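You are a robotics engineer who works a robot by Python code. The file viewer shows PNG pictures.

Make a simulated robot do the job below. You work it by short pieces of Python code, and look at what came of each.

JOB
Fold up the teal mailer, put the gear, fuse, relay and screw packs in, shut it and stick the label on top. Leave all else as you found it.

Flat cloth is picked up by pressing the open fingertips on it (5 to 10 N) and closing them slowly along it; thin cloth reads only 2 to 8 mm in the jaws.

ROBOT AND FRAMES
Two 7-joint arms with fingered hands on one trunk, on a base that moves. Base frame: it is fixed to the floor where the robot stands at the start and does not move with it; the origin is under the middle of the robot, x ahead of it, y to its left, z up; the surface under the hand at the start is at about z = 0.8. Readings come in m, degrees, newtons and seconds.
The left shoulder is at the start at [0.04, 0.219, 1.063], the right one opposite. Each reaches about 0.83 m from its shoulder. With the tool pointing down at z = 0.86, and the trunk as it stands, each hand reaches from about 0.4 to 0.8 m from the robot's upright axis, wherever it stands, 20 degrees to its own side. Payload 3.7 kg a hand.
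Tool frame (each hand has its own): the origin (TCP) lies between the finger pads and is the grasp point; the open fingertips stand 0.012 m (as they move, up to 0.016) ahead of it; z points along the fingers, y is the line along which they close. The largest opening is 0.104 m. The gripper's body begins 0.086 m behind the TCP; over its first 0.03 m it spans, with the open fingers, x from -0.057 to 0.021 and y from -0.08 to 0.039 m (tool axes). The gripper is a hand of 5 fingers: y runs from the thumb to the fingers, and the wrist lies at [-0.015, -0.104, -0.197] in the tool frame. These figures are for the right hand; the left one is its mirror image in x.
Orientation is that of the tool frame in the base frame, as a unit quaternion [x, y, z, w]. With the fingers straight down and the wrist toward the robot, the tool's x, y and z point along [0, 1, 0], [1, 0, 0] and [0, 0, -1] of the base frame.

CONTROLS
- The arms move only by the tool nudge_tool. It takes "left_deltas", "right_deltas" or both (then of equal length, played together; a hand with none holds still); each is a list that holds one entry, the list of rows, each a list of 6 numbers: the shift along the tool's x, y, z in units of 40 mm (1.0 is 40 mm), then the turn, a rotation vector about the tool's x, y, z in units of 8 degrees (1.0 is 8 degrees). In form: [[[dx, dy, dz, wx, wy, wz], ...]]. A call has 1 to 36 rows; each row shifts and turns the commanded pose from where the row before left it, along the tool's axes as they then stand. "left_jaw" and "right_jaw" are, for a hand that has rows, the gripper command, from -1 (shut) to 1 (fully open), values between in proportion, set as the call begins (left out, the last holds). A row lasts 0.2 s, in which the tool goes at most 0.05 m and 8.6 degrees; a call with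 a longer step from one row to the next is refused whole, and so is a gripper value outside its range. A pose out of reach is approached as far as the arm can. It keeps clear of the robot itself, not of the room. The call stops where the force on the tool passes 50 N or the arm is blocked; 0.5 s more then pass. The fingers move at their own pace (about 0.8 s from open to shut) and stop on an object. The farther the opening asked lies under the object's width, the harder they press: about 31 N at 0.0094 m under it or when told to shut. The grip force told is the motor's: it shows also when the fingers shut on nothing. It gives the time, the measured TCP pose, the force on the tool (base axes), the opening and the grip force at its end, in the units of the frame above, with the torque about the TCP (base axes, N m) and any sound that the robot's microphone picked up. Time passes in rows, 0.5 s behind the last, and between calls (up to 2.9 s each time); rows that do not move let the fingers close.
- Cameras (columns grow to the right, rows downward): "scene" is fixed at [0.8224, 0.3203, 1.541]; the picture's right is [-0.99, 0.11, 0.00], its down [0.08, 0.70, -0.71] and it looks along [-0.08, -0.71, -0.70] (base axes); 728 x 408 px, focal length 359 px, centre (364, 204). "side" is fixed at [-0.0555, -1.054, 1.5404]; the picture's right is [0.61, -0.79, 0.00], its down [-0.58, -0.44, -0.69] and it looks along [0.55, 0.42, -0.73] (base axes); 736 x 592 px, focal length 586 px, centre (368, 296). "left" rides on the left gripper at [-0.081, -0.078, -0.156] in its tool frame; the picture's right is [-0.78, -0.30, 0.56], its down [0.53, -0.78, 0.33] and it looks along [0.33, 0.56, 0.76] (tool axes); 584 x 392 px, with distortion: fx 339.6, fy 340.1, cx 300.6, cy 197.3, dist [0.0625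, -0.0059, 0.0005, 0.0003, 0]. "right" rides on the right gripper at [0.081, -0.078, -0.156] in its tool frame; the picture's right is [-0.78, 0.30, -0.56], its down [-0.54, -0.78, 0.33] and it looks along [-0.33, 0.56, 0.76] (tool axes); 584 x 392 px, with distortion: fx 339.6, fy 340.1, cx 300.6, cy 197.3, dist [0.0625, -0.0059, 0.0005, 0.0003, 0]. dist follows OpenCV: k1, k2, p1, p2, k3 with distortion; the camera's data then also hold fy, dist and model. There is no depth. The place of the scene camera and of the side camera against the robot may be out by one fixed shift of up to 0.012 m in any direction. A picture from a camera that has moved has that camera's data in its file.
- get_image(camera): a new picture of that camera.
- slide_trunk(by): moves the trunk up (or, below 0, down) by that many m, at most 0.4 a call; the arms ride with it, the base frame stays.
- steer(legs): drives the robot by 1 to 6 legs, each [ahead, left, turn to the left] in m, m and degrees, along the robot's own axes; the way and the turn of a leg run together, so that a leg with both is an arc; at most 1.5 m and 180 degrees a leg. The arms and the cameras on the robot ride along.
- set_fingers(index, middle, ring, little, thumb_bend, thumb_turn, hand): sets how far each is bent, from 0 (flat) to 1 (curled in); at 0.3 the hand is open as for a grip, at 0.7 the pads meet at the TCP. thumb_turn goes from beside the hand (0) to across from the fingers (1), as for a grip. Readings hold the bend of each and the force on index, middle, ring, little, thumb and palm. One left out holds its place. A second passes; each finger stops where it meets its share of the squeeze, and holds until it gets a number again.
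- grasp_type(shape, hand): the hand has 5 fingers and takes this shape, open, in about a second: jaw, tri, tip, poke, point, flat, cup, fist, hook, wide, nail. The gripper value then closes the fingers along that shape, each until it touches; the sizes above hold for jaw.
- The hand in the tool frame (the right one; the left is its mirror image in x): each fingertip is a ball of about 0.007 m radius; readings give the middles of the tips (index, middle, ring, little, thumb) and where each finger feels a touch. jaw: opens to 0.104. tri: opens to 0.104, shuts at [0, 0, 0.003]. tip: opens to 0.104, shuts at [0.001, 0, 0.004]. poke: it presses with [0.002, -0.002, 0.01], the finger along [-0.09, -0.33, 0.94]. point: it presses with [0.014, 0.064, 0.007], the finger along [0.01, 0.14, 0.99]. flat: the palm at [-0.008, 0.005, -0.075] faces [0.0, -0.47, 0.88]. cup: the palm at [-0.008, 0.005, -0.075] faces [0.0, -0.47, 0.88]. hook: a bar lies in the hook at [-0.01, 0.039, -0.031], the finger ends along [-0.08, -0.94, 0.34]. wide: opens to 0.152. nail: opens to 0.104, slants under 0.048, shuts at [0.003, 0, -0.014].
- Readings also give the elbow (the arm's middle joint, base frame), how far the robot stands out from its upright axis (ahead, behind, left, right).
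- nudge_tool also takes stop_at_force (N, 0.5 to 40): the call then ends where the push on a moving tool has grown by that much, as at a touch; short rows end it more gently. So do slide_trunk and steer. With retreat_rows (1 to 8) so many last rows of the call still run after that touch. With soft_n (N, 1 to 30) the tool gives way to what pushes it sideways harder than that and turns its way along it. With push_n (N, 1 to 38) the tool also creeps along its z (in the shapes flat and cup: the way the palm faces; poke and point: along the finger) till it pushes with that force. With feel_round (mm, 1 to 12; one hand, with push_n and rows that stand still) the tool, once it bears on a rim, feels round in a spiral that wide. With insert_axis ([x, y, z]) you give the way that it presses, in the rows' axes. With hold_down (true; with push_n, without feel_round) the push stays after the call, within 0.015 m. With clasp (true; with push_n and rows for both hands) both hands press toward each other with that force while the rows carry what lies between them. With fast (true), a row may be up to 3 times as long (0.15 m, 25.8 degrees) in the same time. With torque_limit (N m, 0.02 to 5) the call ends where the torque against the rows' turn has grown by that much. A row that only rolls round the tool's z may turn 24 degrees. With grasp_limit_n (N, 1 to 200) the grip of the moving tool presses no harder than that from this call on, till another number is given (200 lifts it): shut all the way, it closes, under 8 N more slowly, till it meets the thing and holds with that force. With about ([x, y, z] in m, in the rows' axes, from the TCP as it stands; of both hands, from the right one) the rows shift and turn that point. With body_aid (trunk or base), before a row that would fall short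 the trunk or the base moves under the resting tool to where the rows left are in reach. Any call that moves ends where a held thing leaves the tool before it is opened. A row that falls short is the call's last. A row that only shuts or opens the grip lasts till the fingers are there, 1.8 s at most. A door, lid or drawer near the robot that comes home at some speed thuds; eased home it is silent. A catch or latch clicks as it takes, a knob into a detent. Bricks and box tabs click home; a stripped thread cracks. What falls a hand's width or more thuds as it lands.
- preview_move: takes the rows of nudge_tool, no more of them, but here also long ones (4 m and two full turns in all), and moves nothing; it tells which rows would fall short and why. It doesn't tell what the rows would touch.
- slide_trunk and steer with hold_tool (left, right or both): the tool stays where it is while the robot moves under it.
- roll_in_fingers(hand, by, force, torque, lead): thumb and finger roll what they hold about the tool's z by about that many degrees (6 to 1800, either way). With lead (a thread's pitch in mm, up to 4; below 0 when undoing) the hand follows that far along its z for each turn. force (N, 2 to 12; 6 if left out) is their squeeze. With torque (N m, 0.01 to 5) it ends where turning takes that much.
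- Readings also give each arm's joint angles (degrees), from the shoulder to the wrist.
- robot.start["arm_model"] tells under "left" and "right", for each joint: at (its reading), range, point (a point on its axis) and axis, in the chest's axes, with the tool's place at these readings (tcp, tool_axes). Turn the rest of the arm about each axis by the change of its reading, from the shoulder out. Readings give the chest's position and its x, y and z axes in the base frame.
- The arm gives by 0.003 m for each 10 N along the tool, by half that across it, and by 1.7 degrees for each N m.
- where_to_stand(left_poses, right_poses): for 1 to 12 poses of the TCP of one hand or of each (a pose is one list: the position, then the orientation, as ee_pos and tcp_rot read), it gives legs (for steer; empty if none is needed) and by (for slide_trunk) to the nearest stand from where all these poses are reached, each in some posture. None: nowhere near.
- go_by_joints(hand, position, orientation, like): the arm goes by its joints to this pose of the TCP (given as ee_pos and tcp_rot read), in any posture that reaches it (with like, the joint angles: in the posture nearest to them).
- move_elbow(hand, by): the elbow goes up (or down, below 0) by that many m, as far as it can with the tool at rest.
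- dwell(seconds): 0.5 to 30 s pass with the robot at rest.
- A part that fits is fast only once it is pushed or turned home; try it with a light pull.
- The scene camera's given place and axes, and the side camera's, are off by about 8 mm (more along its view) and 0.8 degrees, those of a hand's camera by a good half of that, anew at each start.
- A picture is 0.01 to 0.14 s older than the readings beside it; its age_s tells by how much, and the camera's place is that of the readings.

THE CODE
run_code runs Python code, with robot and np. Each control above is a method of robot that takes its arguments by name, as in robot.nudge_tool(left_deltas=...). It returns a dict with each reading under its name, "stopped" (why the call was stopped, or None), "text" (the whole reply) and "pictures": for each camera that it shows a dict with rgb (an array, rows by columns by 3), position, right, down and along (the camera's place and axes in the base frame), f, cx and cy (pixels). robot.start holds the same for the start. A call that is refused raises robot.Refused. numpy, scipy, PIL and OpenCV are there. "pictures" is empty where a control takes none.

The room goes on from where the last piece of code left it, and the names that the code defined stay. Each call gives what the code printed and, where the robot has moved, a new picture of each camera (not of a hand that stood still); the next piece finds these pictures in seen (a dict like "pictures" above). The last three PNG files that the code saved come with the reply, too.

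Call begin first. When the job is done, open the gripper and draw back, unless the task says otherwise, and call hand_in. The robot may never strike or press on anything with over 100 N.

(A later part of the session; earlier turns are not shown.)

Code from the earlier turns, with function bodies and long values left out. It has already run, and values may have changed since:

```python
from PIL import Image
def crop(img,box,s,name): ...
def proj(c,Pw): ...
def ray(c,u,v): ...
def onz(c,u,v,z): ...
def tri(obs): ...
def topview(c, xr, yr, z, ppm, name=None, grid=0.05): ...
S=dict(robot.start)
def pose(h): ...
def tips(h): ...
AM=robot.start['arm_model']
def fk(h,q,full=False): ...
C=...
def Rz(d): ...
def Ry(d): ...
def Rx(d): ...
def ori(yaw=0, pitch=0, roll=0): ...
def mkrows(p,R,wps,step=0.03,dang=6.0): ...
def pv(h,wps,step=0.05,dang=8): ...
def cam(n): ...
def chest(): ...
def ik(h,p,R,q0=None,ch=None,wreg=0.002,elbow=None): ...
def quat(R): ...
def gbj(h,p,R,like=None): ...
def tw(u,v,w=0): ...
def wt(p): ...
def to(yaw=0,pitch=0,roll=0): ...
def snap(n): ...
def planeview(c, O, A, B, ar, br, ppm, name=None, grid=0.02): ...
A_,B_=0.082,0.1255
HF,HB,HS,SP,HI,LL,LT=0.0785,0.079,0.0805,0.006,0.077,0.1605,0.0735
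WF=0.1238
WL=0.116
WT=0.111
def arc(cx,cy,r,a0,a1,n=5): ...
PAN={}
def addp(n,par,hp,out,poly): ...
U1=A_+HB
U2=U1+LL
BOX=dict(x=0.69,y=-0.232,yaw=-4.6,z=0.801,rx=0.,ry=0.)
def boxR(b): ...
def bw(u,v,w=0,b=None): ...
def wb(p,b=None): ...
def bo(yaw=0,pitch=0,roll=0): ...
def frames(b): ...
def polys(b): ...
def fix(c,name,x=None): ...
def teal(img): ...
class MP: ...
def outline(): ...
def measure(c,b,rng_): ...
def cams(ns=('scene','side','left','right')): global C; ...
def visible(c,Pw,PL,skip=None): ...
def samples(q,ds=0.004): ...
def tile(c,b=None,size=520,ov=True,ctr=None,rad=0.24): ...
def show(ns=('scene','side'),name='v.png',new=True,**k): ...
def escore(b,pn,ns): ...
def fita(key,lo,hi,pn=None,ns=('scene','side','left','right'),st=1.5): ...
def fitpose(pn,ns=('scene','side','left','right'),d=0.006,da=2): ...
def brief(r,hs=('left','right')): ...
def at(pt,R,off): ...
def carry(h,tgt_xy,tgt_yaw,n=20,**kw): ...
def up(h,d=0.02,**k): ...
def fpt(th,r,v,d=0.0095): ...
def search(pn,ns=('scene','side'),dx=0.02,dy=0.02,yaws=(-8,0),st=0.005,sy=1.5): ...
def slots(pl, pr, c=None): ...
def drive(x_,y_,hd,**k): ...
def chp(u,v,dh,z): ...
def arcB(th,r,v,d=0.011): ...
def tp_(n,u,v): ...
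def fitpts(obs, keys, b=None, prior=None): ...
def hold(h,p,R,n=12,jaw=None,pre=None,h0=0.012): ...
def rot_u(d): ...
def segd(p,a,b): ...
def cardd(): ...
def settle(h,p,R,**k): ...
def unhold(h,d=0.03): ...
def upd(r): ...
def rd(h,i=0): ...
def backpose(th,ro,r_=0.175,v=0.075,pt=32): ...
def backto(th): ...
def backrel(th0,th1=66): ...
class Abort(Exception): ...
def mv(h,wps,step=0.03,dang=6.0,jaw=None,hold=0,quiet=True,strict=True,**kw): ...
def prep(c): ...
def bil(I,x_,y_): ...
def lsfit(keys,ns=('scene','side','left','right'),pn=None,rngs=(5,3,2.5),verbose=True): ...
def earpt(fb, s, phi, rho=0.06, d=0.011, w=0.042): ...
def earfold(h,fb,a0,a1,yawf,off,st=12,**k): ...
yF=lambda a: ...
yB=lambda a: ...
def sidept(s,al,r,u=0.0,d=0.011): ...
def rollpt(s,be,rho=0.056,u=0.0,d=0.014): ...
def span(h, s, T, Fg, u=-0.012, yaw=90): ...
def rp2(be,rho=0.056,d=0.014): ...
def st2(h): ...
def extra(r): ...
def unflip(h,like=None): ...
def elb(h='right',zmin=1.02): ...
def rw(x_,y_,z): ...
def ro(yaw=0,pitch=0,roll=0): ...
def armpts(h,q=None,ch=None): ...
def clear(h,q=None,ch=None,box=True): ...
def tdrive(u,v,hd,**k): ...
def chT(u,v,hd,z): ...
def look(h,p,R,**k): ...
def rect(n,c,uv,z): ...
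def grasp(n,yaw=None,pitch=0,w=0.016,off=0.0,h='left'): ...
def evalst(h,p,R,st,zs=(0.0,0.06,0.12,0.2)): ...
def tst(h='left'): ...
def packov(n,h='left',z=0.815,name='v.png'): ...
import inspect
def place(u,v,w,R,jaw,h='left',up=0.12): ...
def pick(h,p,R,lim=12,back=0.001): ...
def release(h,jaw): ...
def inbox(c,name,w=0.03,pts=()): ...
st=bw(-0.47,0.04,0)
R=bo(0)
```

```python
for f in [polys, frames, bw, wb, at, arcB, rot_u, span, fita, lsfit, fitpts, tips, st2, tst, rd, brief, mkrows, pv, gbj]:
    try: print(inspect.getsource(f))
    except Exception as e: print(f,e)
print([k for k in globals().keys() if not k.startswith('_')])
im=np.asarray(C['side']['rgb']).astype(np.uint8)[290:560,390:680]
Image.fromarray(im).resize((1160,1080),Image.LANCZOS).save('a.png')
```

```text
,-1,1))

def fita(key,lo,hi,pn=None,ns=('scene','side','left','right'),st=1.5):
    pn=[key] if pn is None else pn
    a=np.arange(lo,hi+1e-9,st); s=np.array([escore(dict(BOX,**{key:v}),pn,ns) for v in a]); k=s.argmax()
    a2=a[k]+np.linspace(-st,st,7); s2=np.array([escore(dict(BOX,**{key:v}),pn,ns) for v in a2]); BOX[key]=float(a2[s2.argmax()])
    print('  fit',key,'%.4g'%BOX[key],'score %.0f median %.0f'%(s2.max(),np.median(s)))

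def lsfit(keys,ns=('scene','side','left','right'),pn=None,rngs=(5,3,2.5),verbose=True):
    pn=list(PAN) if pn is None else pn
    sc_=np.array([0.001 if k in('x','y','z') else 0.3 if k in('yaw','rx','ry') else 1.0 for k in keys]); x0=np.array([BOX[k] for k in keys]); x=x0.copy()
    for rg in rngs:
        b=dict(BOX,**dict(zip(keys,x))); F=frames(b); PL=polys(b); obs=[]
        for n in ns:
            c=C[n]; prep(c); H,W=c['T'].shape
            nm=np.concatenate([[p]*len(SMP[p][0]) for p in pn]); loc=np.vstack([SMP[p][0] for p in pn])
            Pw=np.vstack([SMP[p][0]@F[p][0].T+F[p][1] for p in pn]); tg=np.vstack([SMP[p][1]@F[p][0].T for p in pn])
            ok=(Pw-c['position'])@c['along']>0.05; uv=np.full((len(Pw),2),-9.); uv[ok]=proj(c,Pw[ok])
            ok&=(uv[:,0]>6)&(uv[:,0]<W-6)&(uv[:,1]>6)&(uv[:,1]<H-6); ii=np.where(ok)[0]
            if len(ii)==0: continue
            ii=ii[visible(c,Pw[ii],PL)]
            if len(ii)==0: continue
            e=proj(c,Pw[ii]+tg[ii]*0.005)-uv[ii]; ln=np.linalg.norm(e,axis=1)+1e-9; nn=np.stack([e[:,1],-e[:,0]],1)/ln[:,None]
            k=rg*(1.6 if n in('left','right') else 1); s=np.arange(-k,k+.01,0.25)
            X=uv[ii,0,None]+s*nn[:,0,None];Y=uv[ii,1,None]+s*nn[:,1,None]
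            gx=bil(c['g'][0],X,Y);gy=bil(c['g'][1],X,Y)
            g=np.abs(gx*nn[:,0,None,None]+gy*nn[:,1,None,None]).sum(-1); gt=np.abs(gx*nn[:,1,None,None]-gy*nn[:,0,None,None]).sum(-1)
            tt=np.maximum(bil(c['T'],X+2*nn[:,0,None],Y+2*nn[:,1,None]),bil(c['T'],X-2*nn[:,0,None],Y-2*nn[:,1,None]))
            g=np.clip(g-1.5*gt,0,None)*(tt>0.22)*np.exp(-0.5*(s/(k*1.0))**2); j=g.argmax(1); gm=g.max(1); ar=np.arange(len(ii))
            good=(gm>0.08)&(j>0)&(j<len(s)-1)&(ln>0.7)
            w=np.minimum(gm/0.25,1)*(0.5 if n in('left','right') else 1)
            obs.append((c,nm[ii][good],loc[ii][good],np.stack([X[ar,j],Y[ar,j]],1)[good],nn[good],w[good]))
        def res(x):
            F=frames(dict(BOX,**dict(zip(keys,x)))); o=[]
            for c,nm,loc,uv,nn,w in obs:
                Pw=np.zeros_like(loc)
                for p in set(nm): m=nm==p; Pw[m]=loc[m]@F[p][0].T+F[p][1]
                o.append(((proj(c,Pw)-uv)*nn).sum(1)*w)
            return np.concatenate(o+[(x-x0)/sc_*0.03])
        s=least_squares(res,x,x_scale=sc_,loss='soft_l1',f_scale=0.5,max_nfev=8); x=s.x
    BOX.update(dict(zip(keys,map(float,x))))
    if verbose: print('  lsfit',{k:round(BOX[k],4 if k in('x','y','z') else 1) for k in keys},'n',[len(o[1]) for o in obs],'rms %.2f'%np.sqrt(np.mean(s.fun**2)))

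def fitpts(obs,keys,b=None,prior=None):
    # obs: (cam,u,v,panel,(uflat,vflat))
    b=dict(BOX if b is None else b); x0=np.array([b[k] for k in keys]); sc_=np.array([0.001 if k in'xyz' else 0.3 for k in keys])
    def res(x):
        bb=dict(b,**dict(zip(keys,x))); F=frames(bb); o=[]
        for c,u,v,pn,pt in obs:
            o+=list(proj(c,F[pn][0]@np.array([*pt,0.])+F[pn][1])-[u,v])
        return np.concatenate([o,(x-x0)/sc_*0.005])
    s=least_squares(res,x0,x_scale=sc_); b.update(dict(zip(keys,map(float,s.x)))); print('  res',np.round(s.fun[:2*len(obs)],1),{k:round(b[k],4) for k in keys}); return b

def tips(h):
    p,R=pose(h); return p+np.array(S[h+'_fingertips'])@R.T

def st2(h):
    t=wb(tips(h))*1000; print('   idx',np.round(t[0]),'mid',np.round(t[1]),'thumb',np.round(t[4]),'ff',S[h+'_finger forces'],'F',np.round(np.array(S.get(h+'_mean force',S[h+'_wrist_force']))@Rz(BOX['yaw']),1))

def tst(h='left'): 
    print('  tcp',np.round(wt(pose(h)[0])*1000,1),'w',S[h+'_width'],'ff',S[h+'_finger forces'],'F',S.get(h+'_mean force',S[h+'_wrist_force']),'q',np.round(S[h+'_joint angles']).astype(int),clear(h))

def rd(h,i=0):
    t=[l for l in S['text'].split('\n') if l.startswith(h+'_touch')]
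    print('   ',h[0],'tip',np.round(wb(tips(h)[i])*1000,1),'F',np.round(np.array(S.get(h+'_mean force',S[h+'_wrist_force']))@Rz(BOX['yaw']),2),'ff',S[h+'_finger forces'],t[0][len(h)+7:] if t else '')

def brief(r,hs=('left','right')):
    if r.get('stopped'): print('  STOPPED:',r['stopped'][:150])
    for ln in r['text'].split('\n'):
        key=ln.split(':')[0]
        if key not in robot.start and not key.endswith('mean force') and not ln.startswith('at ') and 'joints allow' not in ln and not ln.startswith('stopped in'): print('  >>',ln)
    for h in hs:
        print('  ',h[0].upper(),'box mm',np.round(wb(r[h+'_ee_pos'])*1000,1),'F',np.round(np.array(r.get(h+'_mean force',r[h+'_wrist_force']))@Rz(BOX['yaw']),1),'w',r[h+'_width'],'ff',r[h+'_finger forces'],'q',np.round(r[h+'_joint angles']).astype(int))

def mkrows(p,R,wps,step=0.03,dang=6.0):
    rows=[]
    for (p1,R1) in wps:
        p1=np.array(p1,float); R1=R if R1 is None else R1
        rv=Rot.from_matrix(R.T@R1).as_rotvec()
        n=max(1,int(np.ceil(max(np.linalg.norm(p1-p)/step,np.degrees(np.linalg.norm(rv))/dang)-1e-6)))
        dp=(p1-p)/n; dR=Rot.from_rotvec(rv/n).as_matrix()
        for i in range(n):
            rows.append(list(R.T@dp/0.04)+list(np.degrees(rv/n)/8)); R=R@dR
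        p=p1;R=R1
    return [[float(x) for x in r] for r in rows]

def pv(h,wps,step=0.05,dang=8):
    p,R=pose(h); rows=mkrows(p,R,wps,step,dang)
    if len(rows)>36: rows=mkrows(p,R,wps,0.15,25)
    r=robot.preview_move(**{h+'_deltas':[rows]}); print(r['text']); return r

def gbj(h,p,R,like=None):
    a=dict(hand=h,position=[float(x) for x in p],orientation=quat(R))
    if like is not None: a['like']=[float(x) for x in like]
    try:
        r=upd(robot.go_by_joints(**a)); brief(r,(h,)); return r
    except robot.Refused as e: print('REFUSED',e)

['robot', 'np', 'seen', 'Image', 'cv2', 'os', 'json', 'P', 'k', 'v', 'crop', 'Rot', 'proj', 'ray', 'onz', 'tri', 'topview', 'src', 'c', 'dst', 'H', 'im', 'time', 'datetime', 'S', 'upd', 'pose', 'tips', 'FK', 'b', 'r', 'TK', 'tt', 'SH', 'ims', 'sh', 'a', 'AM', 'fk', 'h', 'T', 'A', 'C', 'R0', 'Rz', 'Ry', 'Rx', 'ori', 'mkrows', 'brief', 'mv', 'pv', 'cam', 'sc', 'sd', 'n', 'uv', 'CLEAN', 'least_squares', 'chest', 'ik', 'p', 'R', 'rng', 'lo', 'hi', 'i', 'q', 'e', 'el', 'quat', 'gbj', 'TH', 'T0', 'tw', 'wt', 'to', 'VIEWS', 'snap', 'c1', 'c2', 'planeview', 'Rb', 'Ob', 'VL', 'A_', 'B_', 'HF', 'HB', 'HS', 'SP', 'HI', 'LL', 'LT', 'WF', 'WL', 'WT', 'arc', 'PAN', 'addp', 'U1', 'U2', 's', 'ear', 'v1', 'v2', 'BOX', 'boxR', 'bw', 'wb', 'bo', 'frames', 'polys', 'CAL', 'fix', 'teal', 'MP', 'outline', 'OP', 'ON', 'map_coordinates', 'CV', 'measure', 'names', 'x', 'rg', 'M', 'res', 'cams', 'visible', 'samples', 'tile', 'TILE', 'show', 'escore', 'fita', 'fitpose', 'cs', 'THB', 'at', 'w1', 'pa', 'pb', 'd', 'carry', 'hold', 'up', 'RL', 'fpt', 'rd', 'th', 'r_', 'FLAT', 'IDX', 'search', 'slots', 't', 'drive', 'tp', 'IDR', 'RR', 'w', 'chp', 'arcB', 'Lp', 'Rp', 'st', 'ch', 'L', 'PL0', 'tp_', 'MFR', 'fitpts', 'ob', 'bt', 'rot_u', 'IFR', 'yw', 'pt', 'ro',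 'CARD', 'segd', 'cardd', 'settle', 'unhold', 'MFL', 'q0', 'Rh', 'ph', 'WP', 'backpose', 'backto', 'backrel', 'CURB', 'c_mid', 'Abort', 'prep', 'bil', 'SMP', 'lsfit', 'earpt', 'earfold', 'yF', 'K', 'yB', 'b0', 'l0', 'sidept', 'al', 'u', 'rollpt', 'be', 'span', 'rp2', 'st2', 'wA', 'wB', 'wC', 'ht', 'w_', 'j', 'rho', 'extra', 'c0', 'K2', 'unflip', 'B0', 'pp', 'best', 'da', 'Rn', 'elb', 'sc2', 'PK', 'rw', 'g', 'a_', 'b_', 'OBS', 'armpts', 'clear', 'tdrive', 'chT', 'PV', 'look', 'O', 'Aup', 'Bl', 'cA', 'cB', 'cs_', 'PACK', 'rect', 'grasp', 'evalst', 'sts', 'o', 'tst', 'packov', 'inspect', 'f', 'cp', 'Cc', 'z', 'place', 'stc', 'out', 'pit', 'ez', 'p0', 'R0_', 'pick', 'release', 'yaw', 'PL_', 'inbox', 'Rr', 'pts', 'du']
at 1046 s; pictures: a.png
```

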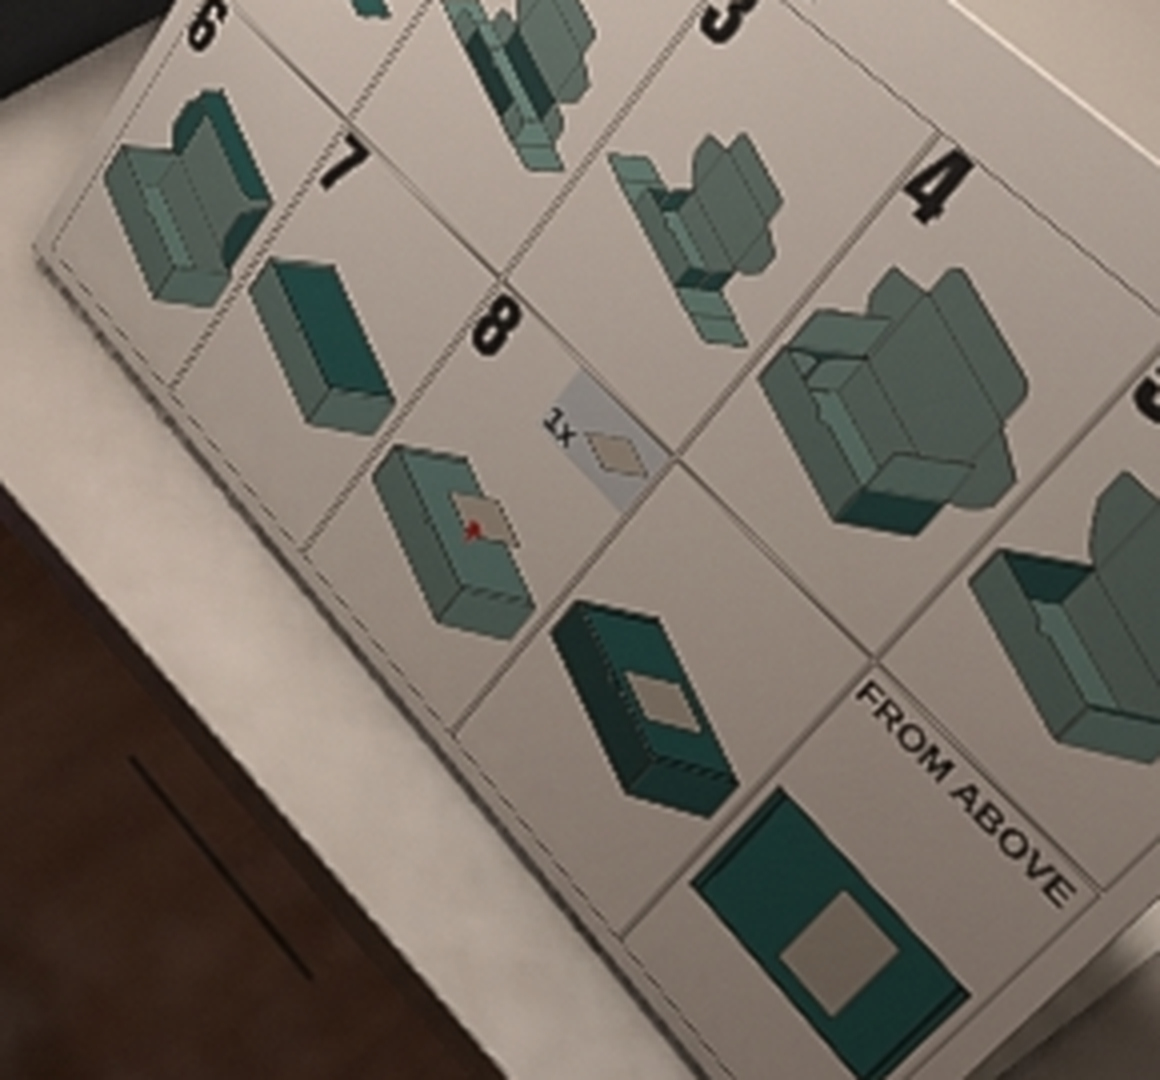

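```python
for k in ('lid','tuck','fL','fR','B','F','IL','spL'):
    print(k,[np.round(x,4).tolist() if isinstance(x,(np.ndarray,tuple,list)) else x for x in (PAN[k].values() if isinstance(PAN[k],dict) else PAN[k])])
print(A_,B_,HF,HB,HS,SP,HI,LL,LT,WF,WL,WT,U1,U2)
PLs=polys(BOX)
for k in ('lid','tuck','fL'): print(k,np.round(wb(PLs[k])*1000).astype(int).tolist())
```

```text
lid ['B', [0.161, 0.0, 0.0], [1.0, 0.0, 0.0], [[0.161, 0.116, 0.0], [0.161, -0.116, 0.0], [0.3215, -0.116, 0.0], [0.3215, 0.116, 0.0]]]
tuck ['lid', [0.3215, 0.0, 0.0], [1.0, 0.0, 0.0], [[0.3215, 0.111, 0.0], [0.3215, -0.111, 0.0], [0.375, -0.1095, 0.0], [0.3827, -0.108, 0.0], [0.3891, -0.1036, 0.0], [0.3935, -0.0972, 0.0], [0.395, -0.0895, 0.0], [0.395, 0.0895, 0.0], [0.3935, 0.0972, 0.0], [0.3891, 0.1036, 0.0], [0.3827, 0.108, 0.0], [0.375, 0.1095, 0.0]]]
fL ['lid', [0.0, 0.116, 0.0], [0.0, 1.0, 0.0], [[0.163, 0.116, 0.0], [0.166, 0.127, 0.0], [0.174, 0.141, 0.0], [0.188, 0.155, 0.0], [0.207, 0.17, 0.0], [0.23, 0.185, 0.0], [0.292, 0.185, 0.0], [0.315, 0.116, 0.0]]]
fR ['lid', [0.0, -0.116, 0.0], [0.0, -1.0, 0.0], [[0.163, -0.116, 0.0], [0.166, -0.127, 0.0], [0.174, -0.141, 0.0], [0.188, -0.155, 0.0], [0.207, -0.17, 0.0], [0.23, -0.185, 0.0], [0.292, -0.185, 0.0], [0.315, -0.116, 0.0]]]
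B ['base', [0.082, 0.0, 0.0], [1.0, 0.0, 0.0], [[0.082, 0.1238, 0.0], [0.082, -0.1238, 0.0], [0.161, -0.1238, 0.0], [0.161, 0.1238, 0.0]]]
F ['base', [-0.082, 0.0, 0.0], [-1.0, 0.0, 0.0], [[-0.082, 0.1238, 0.0], [-0.082, -0.1238, 0.0], [-0.1605, -0.1238, 0.0], [-0.1605, -0.011, 0.0], [-0.1527, -0.0078, 0.0], [-0.1495, 0.0, 0.0], [-0.1527, 0.0078, 0.0], [-0.1605, 0.011, 0.0], [-0.1605, 0.1238, 0.0]]]
IL ['spL', [0.0, 0.212, 0.0], [0.0, 1.0, 0.0], [[0.079, 0.212, 0.0], [0.0765, 0.289, 0.0], [-0.0765, 0.289, 0.0], [-0.079, 0.212, 0.0]]]
spL ['SL', [0.0, 0.206, 0.0], [0.0, 1.0, 0.0], [[0.079, 0.206, 0.0], [0.079, 0.212, 0.0], [-0.079, 0.212, 0.0], [-0.079, 0.206, 0.0]]]
0.082 0.1255 0.0785 0.079 0.0805 0.006 0.077 0.1605 0.0735 0.1238 0.116 0.111 0.161 0.3215
lid [[96, 116, 79], [96, -116, 79], [98, -116, 239], [98, 116, 239]]
tuck [[98, 111, 239], [98, -111, 239], [108, -109, 292], [109, -108, 299], [110, -104, 306], [111, -97, 310], [111, -89, 312], [111, 89, 312], [111, 97, 310], [110, 104, 306], [109, 108, 299], [108, 109, 292]]
fL [[96, 116, 81], [96, 127, 84], [96, 141, 92], [96, 155, 106], [96, 170, 125], [96, 185, 148], [97, 185, 210], [98, 116, 233]]
at 1046 s; pictures: none, as the robot has not moved
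```

```python
cams()
B0=dict(BOX)
lsfit(['x','y','yaw','F','B','lid','tuck','fL','fR'])
def chain(B=None,lid=None,tuck=None):
    B=BOX['B'] if B is None else B; lid=BOX['lid'] if lid is None else lid; tuck=BOX['tuck'] if tuck is None else tuck
    e=lambda a:np.array([np.cos(np.radians(a)),np.sin(np.radians(a))])
    H=np.array([A_,0.001])+HB*e(B); K=H+LL*e(B+lid); return H,K,e(B+lid),e(B+lid+tuck)
def tuckpose(phi,lam,pitch,s=0.05,v=-0.02):
    H,K,d,t=chain(None,lam-BOX['B'],phi); q=K+s*t; R=bo(0,pitch)
    return bw(q[0],v,q[1])-R[:,2]*0.0035,R
print(chain())
q=np.array(S['right_joint angles'])
for phi,lam,pit in[(-5,89,-6),(15,89,14),(35,88,33),(55,87,52),(75,86,68),(92,84,79),(108,82,86)]:
    p,R=tuckpose(phi,lam,pit); q,e,a,el=ik('right',p,R,q,elbow=0.0); P_,Rr,N=armpts('right',q); b_=wb(P_)
    dF=(np.hypot(b_[:,0]+0.082,b_[:,2]-0.08)-Rr)[np.abs(b_[:,1])<0.16].min()
    print(phi,wb(p).round(3),np.round(q),round(float(e),4),wb(el).round(2),'front wall',round(dF,3),clear('right',q,None,False))
print(wb(np.array(S['chest position'])))
show(('scene','side','right'),new=False,size=440)
```

```text
lsfit {'x': 0.6879, 'y': -0.1418, 'yaw': 9.6, 'F': 86.3, 'B': 80.5, 'lid': 9.6, 'tuck': -12.5, 'fL': -2.2, 'fR': -1.4} n [981, 724, 679, 584] rms 0.70
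(array([0.095 , 0.0789]), array([0.0947, 0.2394]), array([-0.002,  1.   ]), array([0.2147, 0.9767]))
-5 [ 0.103 -0.02   0.293] [ 89.  22. -76.  85.  60. -88.  60.] 0.0 [-0.13 -0.28  0.43] front wall 0.246 (0.314, 'printer', 'elbow')
15 [ 0.085 -0.02   0.291] [ 89.  29. -85. 107.  41. -84.  79.] 0.0 [-0.14 -0.32  0.43] front wall 0.218 (0.285, 'card', 'elbow')
35 [ 0.072 -0.02   0.284] [ 90.  31. -99. 120.  15. -86.  97.] 0.0 [-0.15 -0.32  0.43] front wall 0.191 (0.277, 'card', 'elbow')
55 [ 0.061 -0.02   0.272] [  91.   26. -118.  122.  -10.  -97.  114.] 0.0 [-0.14 -0.3   0.43] front wall 0.167 (0.298, 'card', 'elbow')
75 [ 0.056 -0.02   0.257] [  92.   15. -135.  115.  -22. -112.  128.] 0.0 [-0.12 -0.25  0.43] front wall 0.123 (0.317, 'printer', 'fore')
92 [ 0.059 -0.02   0.243] [  79.   18. -130.  105.  -42. -113.  122.] 0.0001 [-0.13 -0.26  0.36] front wall 0.07 (0.257, 'printer', 'elbow')
108 [ 0.065 -0.02   0.229] [  72.   17. -128.   95.  -52. -113.  123.] 0.0001 [-0.14 -0.26  0.33] front wall 0.03 (0.23, 'printer', 'elbow')
[-0.4687  0.039   0.4351]
at 1046 s; pictures: v.png
```

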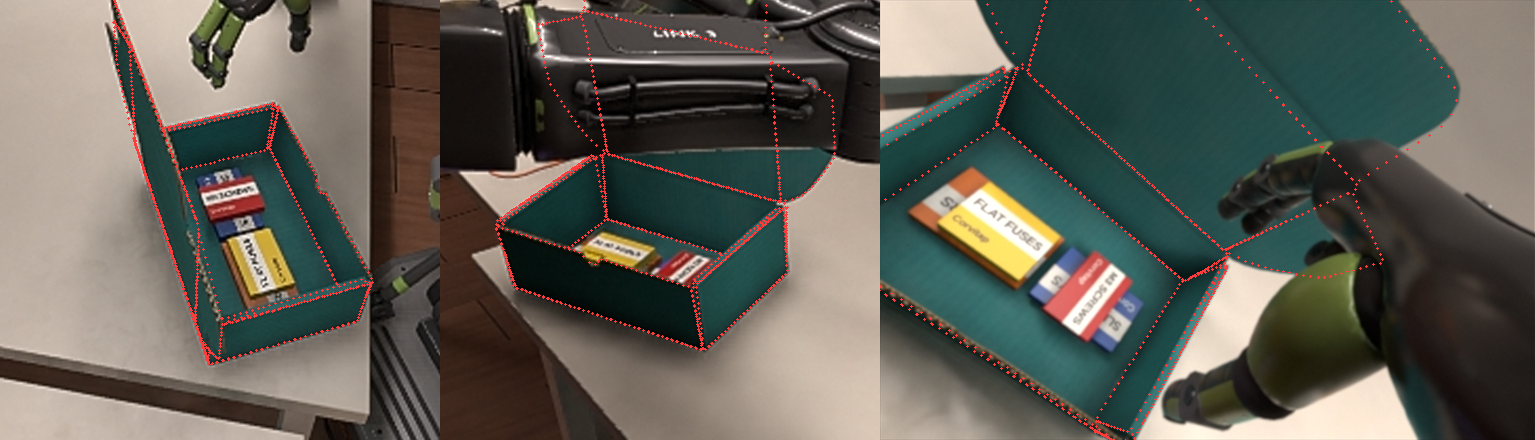

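```python
PATH=[(-5,89,-6),(15,89,14),(35,88,33),(55,87,52),(75,86,68),(92,84,79),(108,82,86)]
for su,sv,z in[(-0.47,0.04,1.17),(-0.52,0.04,1.17),(-0.52,0.10,1.17),(-0.52,0.04,1.235),(-0.50,0.0,1.17)]:
    ch=(bw(su,sv,z-0.8),Rz(BOX['yaw'])); q=np.array(S['right_joint angles']); print(su,sv,z)
    for (phi,lam,pit),ez in zip(PATH,(0,0,-0.02,-0.05,-0.08,-0.12,-0.14)):
        p,R=tuckpose(phi,lam,pit); q,e,a,el=ik('right',p,R,q,ch=ch,elbow=ez); P_,Rr,N=armpts('right',q,ch); b_=wb(P_)
        dF=(np.hypot(b_[:,0]+0.082,b_[:,2]-0.08)-Rr)[np.abs(b_[:,1])<0.16].min()
        if phi in(-5,55,92,108): print('   ',phi,np.round(q),round(float(e),4),wb(el).round(2),'front wall',round(dF,3),clear('right',q,ch,False))
    R=bo(-90); q,e,a,el=ik('left',bw(-0.02,0.1225,0.09)-R@[0,0.052,0.003],R,S['left_joint angles'],ch=ch,elbow=-0.03); print('   L',np.round(q),round(float(e),4),wb(el).round(2))
print(AM['right']['range'])
```

```text
-0.47 0.04 1.17
    -5 [ 89.  18. -63.  81.  57. -99.  53.] 0.0 [-0.12 -0.26  0.37] front wall 0.246 (0.269, 'printer', 'elbow')
    55 [ 79.  32. -92. 126. -11. -94.  91.] 0.0 [-0.16 -0.33  0.32] front wall 0.167 (0.187, 'printer', 'elbow')
    92 [  66.   30. -103.  114.  -55.  -95.  102.] 0.0 [-0.17 -0.32  0.25] front wall 0.07 (0.126, 'printer', 'elbow')
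    108 [  62.   28. -102.  106.  -65.  -95.  106.] 0.0 [-0.18 -0.31  0.23] front wall 0.03 (0.11, 'printer', 'elbow')
   L [ 79.  48. -90.  97. 110. -57. -51.] 0.0 [-0.21  0.49  0.33]
-0.52 0.04 1.17
    -5 [ 89.  12. -60.  65.  52. -94.  43.] 0.0 [-0.17 -0.22  0.38] front wall 0.246 (0.276, 'printer', 'elbow')
    55 [ 79.  31. -90. 116. -10. -85.  91.] 0.0 [-0.2  -0.32  0.32] front wall 0.167 (0.181, 'printer', 'elbow')
    92 [ 66.  29. -98. 105. -53. -87. 106.] 0.0 [-0.22 -0.31  0.25] front wall 0.07 (0.119, 'printer', 'elbow')
    108 [ 62.  26. -98.  96. -64. -88. 111.] 0.0 [-0.22 -0.3   0.23] front wall 0.03 (0.104, 'printer', 'elbow')
   L [ 80.  42. -89.  83. 114. -61. -58.] 0.0 [-0.24  0.46  0.33]
-0.52 0.1 1.17
    -5 [ 89.  20. -61.  69.  56. -93.  40.] 0.0 [-0.18 -0.21  0.37] front wall 0.246 (0.279, 'printer', 'elbow')
    55 [ 77.  43. -88. 120. -10. -78.  91.] 0.0 [-0.24 -0.32  0.32] front wall 0.167 (0.178, 'printer', 'elbow')
    92 [ 63.  39. -94. 109. -57. -81. 109.] 0.0 [-0.25 -0.3   0.25] front wall 0.07 (0.117, 'printer', 'elbow')
    108 [ 59.  36. -94. 100. -68. -82. 115.] 0.0 [-0.25 -0.29  0.23] front wall 0.03 (0.103, 'printer', 'elbow')
   L [ 81.  34. -91.  83. 111. -57. -51.] 0.0 [-0.21  0.48  0.33]
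-0.52 0.04 1.235
    -5 [ 89.  16. -75.  69.  59. -84.  50.] 0.0 [-0.17 -0.25  0.43] front wall 0.246 (0.318, 'printer', 'elbow')
    55 [  80.   29. -103.  112.  -15.  -85.  103.] 0.0 [-0.2  -0.32  0.38] front wall 0.167 (0.246, 'printer', 'elbow')
    92 [  68.   24. -112.   96.  -53.  -95.  117.] 0.0 [-0.21 -0.29  0.32] front wall 0.07 (0.189, 'printer', 'elbow')
    108 [  64.   21. -112.   86.  -60.  -97.  122.] 0.0 [-0.21 -0.27  0.3 ] front wall 0.03 (0.175, 'printer', 'elbow')
   L [  79.   39. -100.   78.  120.  -52.  -67.] 0.0 [-0.23  0.45  0.38]
-0.5 0.0 1.17
    -5 [ 89.   8. -61.  67.  52. -97.  49.] 0.0 [-0.14 -0.24  0.38] front wall 0.246 (0.269, 'printer', 'upper')
    55 [ 80.  24. -91. 116.  -9. -92.  91.] 0.0 [-0.17 -0.33  0.32] front wall 0.167 (0.185, 'printer', 'elbow')
    92 [  67.   22. -101.  104.  -52.  -94.  103.] 0.0 [-0.18 -0.32  0.25] front wall 0.07 (0.124, 'printer', 'elbow')
    108 [  63.   20. -102.   96.  -62.  -93.  108.] 0.0 [-0.19 -0.31  0.23] front wall 0.03 (0.108, 'printer', 'elbow')
   L [ 78.  49. -88.  88. 114. -62. -61.] 0.0 [-0.24  0.45  0.33]
[[-66.0, 170.0], [-23.0, 147.0], [-147.0, 147.0], [2.0, 144.0], [-164.0, 164.0], [-115.0, 115.0], [-172.0, 172.0]]
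at 1046 s; pictures: none, as the robot has not moved
```

```python
mv('right',[(bw(-0.03,-0.10,0.33),bo(10))],step=0.03)
st=bw(-0.50,0.08,0); drive(st[0],st[1],BOX['yaw'])
r=upd(robot.slide_trunk(by=-0.04)); print(S['chest position'])
RL=bo(-90)
mv('left',[(bw(-0.05,0.25,0.28),bo(-55))],step=0.03,jaw=0.7,grasp_limit_n=200)
off=np.mean(S['left_fingertips'][:2],0); print(off)
mv('left',[at(bw(-0.02,0.1225,0.125),RL,off)],step=0.025)
print(np.round(S['left_joint angles']),wb(np.array(S['left_elbow']))); st2('left')
show(('scene','left','right'),size=440)
```

```text
robot [0.1773, -0.1512, 9.5] None
[0.1801, -0.1474, 1.1952]
[0.0003 0.0507 0.0039]
[ 66.  38. -67.  89.  97. -70. -46.] [-0.2177  0.4743  0.3014]
   idx [-26. 121. 130.] mid [ -9. 121. 130.] thumb [-17. 223. 130.] ff [0.0, 0.1, 0.1, 0.0, 0.0, 0.0] F [0.3 0.2 0.1]
at 1054 s; pictures: scene, right, left, side, v.png
```

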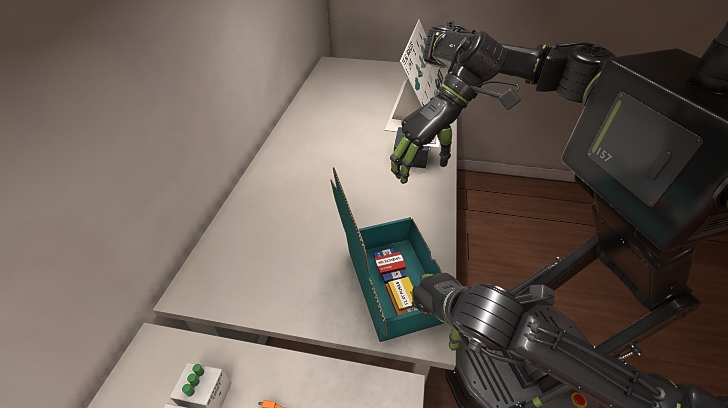

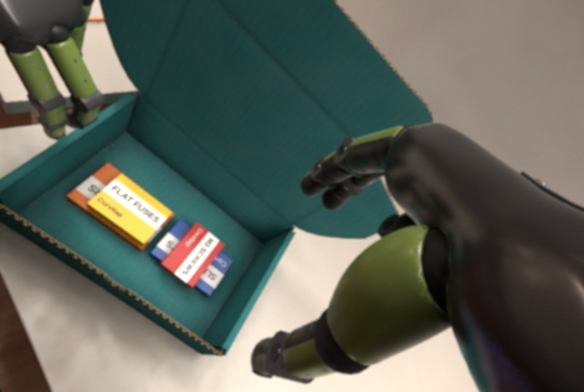

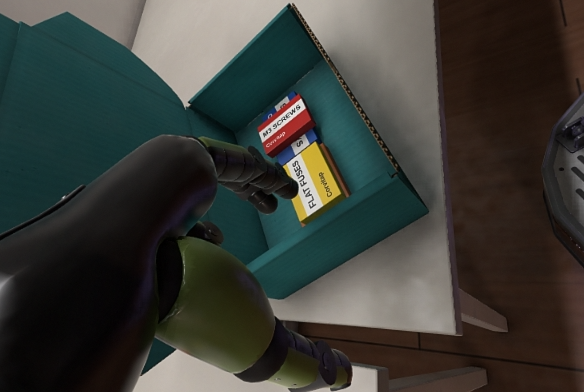

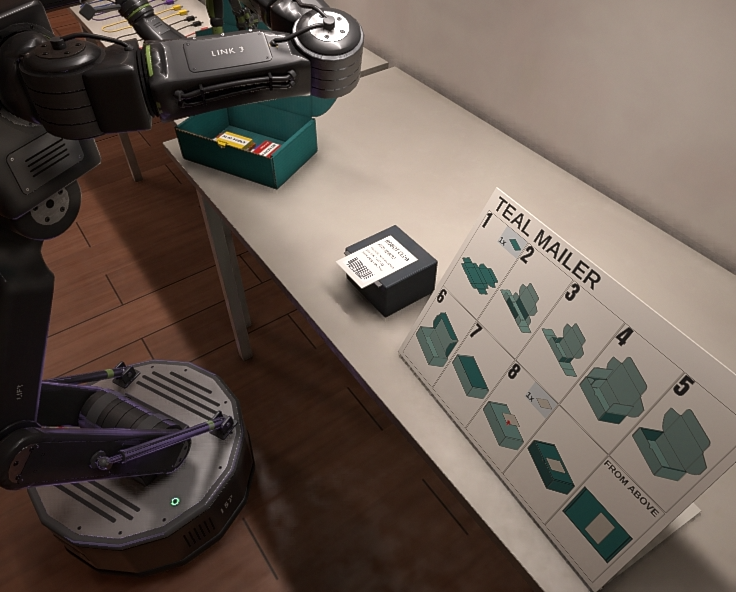

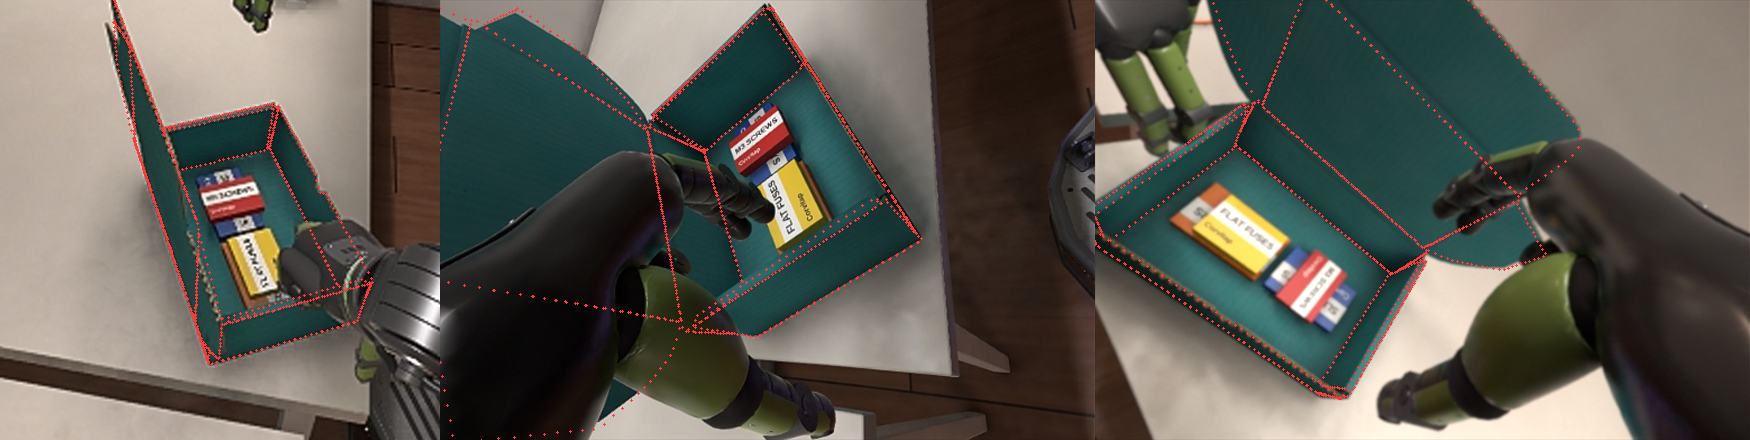

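```python
p,R=at(bw(-0.02,0.1228,0.0905),RL,off)
hold('left',p,R,n=18)
st2('left'); print(S['left_fingertips'][:2],S['left_touch'])
```

```text
>> left_still pressing with: 18
  >> left_touch: [[-0.0095, 0.0512, 0.009], [0.0095, 0.0506, 0.0102], -, -, -]
   L box mm [-22.  171.5  87.7] F [-0.8  0.7 13.3] w 0.088 ff [2.3, 16.1, 0.0, 0.0, 0.0, 0.0] q [ 61  38 -67  87  96 -66 -51]
   idx [-30. 121.  85.] mid [-12. 119.  87.] thumb [-22. 223.  83.] ff [2.3, 16.1, 0.0, 0.0, 0.0, 0.0] F [-0.8  0.7 13.3]
[[-0.0083, 0.0508, 0.0038], [0.0093, 0.0526, 0.0028]] [[-0.0095, 0.0512, 0.009], [0.0095, 0.0506, 0.0102], None, None, None]
at 1059 s; pictures: scene, left, side
```

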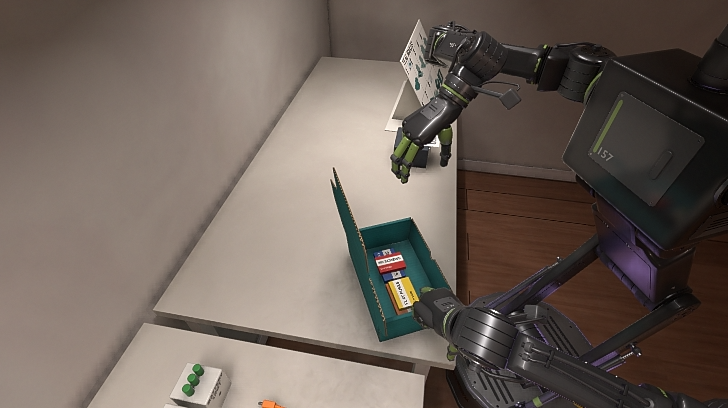

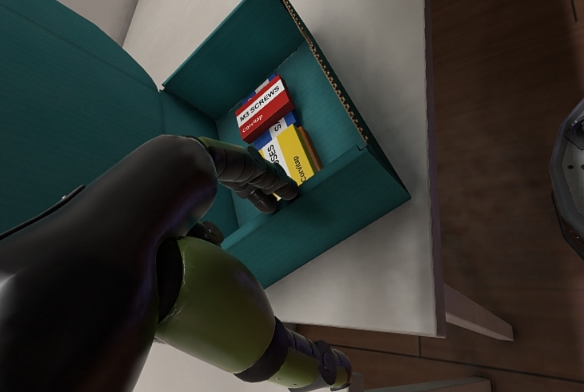

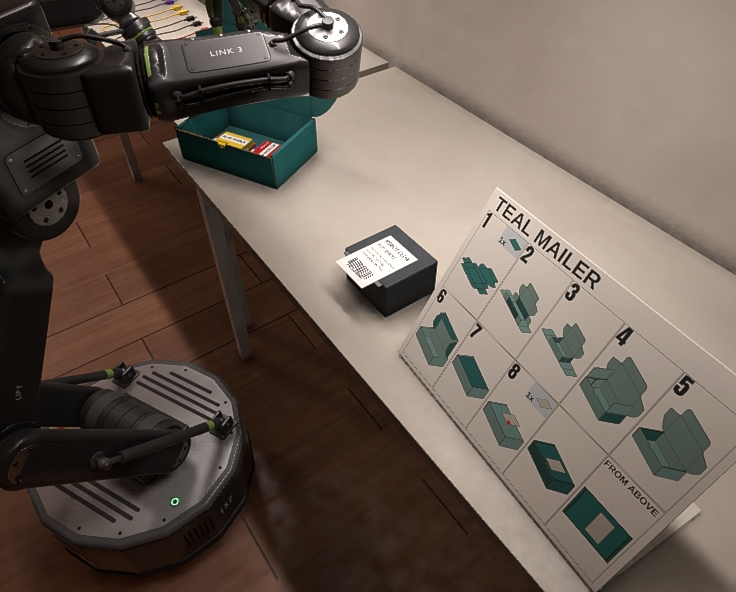

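```python
p,R=tuckpose(-10,90,-10)
mv('right',[(bw(0.02,-0.03,0.36),bo(0,0)),(p-R[:,2]*0.055,R)],step=0.025,jaw=-0.1,grasp_limit_n=22)
print(np.round(S['right_joint angles']),wb(np.array(S['right_elbow'])).round(2)); st2('right'); st2('left')
mv('right',[(p,R)],step=0.012,hold=2)
st2('right')
show(('scene','side','right'),size=440)
```

```text
[ 98.  17. -72.  63.  68. -92.  42.] [-0.16 -0.21  0.45]
   idx [140. -10. 337.] mid [141. -26. 337.] thumb [ 82. -19. 348.] ff [0.0, 0.0, 0.0, 0.1, 0.0, 0.0] F [-0.3  1.   0.5]
   idx [-30. 120.  86.] mid [-13. 119.  86.] thumb [-22. 224.  83.] ff [1.8, 14.9, 0.1, 0.0, 0.0, 0.0] F [-2.7 -0.3 17.1]
   idx [133. -11. 284.] mid [133. -28. 284.] thumb [ 74. -20. 296.] ff [0.1, 0.0, 0.0, 0.1, 0.0, 0.0] F [ 0.   0.2 -0.3]
at 1064 s; pictures: scene, right, side, v.png
```

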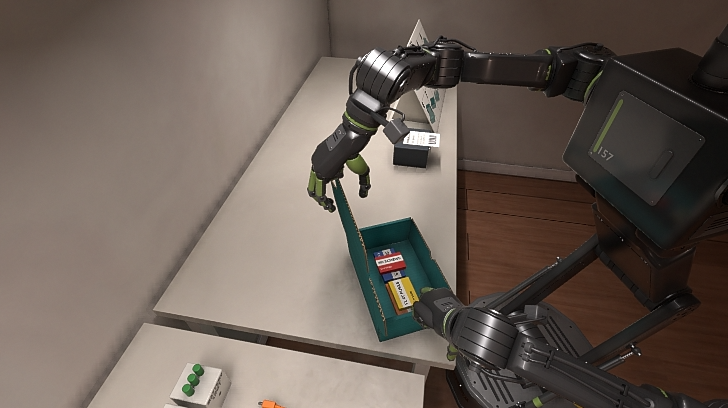

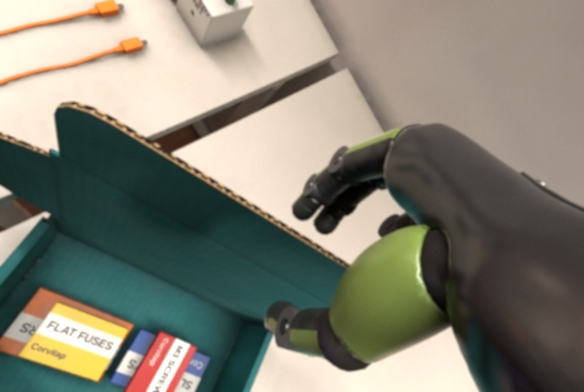

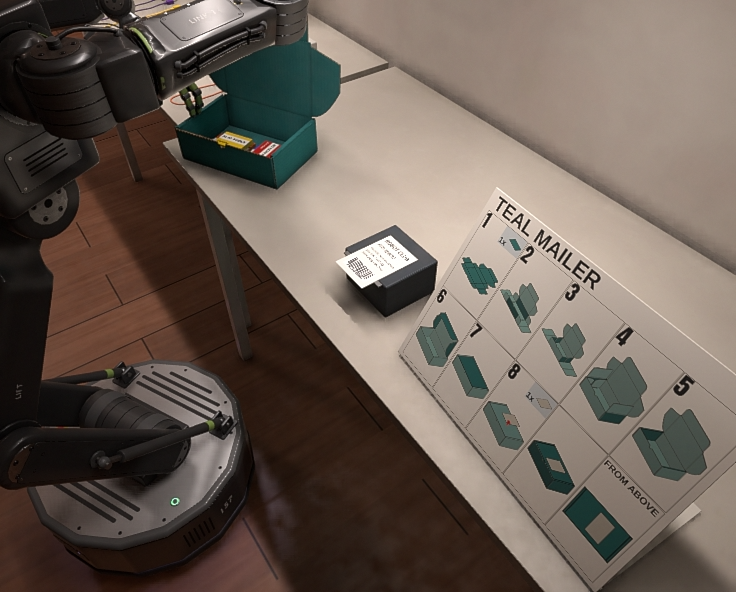

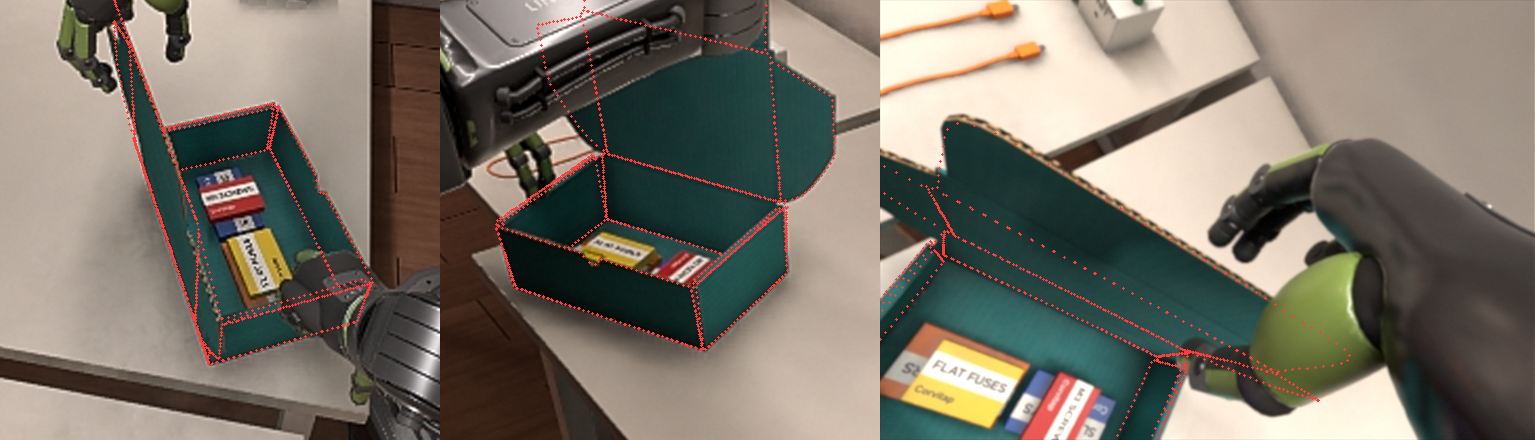

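```python
p,R=tuckpose(-12,90,-12)
mv('right',[(p,R)],step=0.01)
r=upd(robot.nudge_tool(right_deltas=[[[0]*6]*8],right_jaw=-1,grasp_limit_n=22)); st2('right'); print(S['right_width'],S['right_touch'])
def tstep(lst):
    for phi,lam,pit in lst:
        p,R=tuckpose(phi,lam,pit); mv('right',[(p,R)],step=0.01,dang=4,hold=2)
        print(phi,np.round(S['right_joint angles']),'el',wb(np.array(S['right_elbow'])).round(2),'M',np.round(np.array(S['right_moment'])@Rz(BOX['yaw']),2),'w',S['right_width']); st2('right')
        BOX['lid']=lam-BOX['B']; BOX['tuck']=phi
tstep([(3,90,5),(18,89,21),(33,88,35)])
st2('left')
show(('scene','side','right'),size=440)
```

```text
idx [107.  -8. 289.] mid [108. -27. 289.] thumb [ 95. -18. 292.] ff [13.6, 7.0, 0.0, 0.0, 20.2, 0.0] F [ 0.2 -0.5  0.1]
0.0002 [[0.0111, -0.0018, 0.0049], [-0.0085, -0.0028, 0.0025], None, None, [0.0008, -0.0044, 0.0026]]
3 [ 92.  29. -76.  91.  55. -84.  60.] el [-0.18 -0.28  0.41] M [ 0.03  0.04 -0.03] w 0.0002
   idx [ 97. -12. 290.] mid [ 97. -28. 290.] thumb [ 85. -20. 290.] ff [11.8, 8.9, 0.1, 0.0, 20.7, 0.0] F [-0.2  1.4  3. ]
18 [ 88.  34. -79. 107.  37. -81.  72.] el [-0.19 -0.31  0.39] M [ 0.03  0.08 -0.04] w 0.0002
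   idx [ 87. -12. 291.] mid [ 88. -29. 292.] thumb [ 75. -21. 289.] ff [13.5, 9.6, 0.0, 0.0, 22.3, 0.0] F [-0.3  1.1  7.5]
33 [ 85.  37. -84. 117.  16. -82.  83.] el [-0.2  -0.32  0.37] M [ 0.04  0.04 -0.01] w 0.0002
   idx [ 78. -12. 288.] mid [ 78. -27. 291.] thumb [ 67. -19. 284.] ff [15.6, 10.1, 0.1, 0.0, 21.9, 0.1] F [-1.5 -1.5 13.9]
   idx [-31. 120.  87.] mid [-12. 120.  87.] thumb [-22. 223.  84.] ff [0.9, 15.5, 0.0, 0.0, 0.0, 0.1] F [-0.4 -0.1 17. ]
at 1073 s; pictures: scene, right, side, v.png
```

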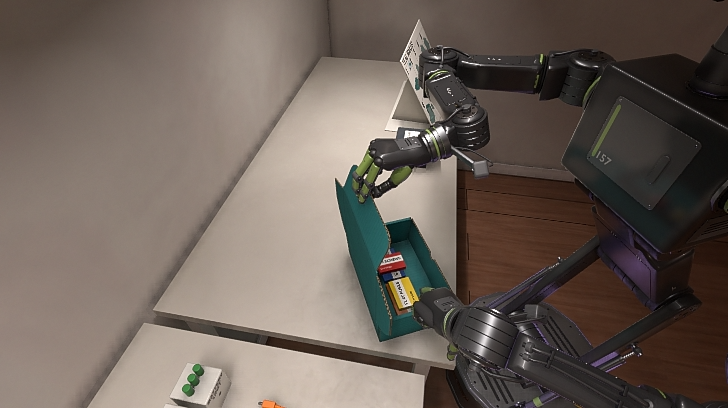

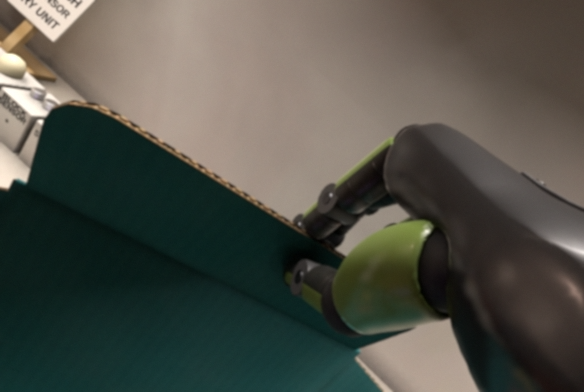

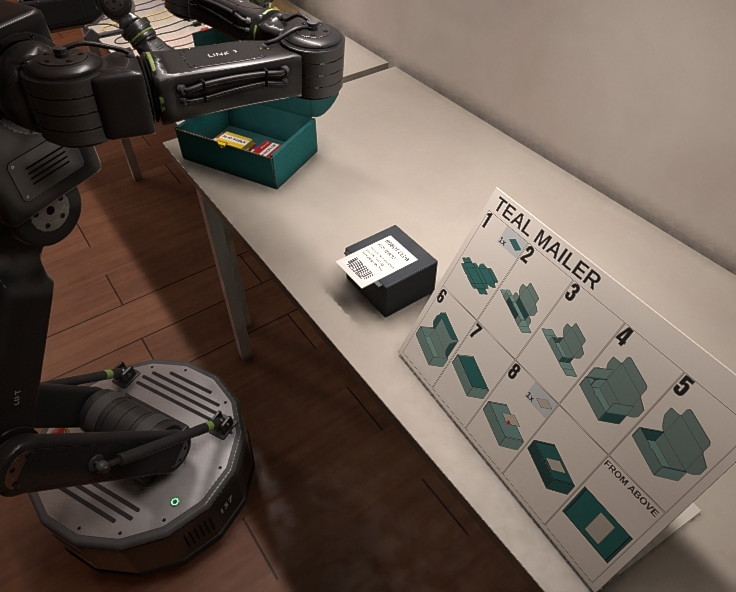

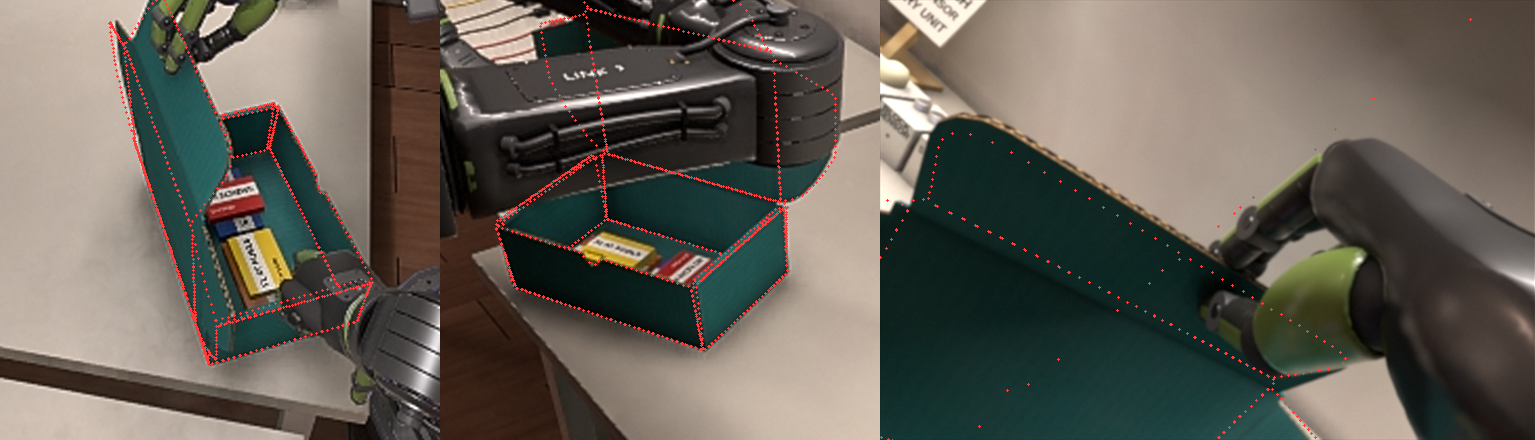

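```python
fita('lid',0,20,['lid','fL','fR']); fita('tuck',10,45); lsfit(['B','lid','tuck','fL','fR'])
Bfit=BOX['B']; BOX['B']=80.5
tstep([(45,88,45),(60,87,57),(75,86,68)])
st2('left')
cams(); fita('lid',-5,20,['lid','fL','fR']); fita('tuck',50,90); lsfit(['B','lid','tuck','fL','fR'])
show(('scene','side','right'),size=440,new=False)
```

```text
fit lid 11.5 score 293 median 202
  fit tuck 19 score 150 median 98
  lsfit {'B': 80.4, 'lid': 11.6, 'tuck': 18.9, 'fL': 5.3, 'fR': 0.6} n [766, 631, 557, 127] rms 0.72
45 [ 80.  38. -88. 121.  -1. -82.  88.] el [-0.21 -0.32  0.35] M [ 0.01 -0.11 -0.03] w 0.0002
   idx [ 68. -12. 276.] mid [ 67. -27. 279.] thumb [ 58. -19. 271.] ff [15.5, 11.0, 0.0, 0.0, 19.6, 0.1] F [-1.1 -1.1 12. ]
60 [ 74.  38. -93. 121. -22. -84.  95.] el [-0.22 -0.32  0.32] M [ 0.05 -0.1  -0.04] w 0.0002
   idx [ 65. -13. 266.] mid [ 64. -28. 269.] thumb [ 57. -20. 259.] ff [15.6, 10.3, 0.1, 0.1, 19.2, 0.1] F [-0.8 -1.1  8.5]
75 [ 68.  37. -97. 117. -41. -86. 101.] el [-0.22 -0.32  0.29] M [ 0.05 -0.11 -0.02] w 0.0002
   idx [ 62. -12. 255.] mid [ 60. -28. 258.] thumb [ 54. -21. 246.] ff [15.4, 9.7, 0.0, 0.0, 19.0, 0.0] F [-1.1 -2.4  6.9]
   idx [-31. 119.  87.] mid [-12. 120.  87.] thumb [-22. 222.  84.] ff [1.2, 16.8, 0.0, 0.1, 0.1, 0.0] F [-0.2  0.3 18.1]
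  fit lid 5 score 383 median 221
  fit tuck 78 score 204 median 165
  lsfit {'B': 79.8, 'lid': 5.6, 'tuck': 77.8, 'fL': 6.2, 'fR': 2.9} n [683, 484, 546, 103] rms 0.75
at 1076 s; pictures: scene, right, side, v.png
```

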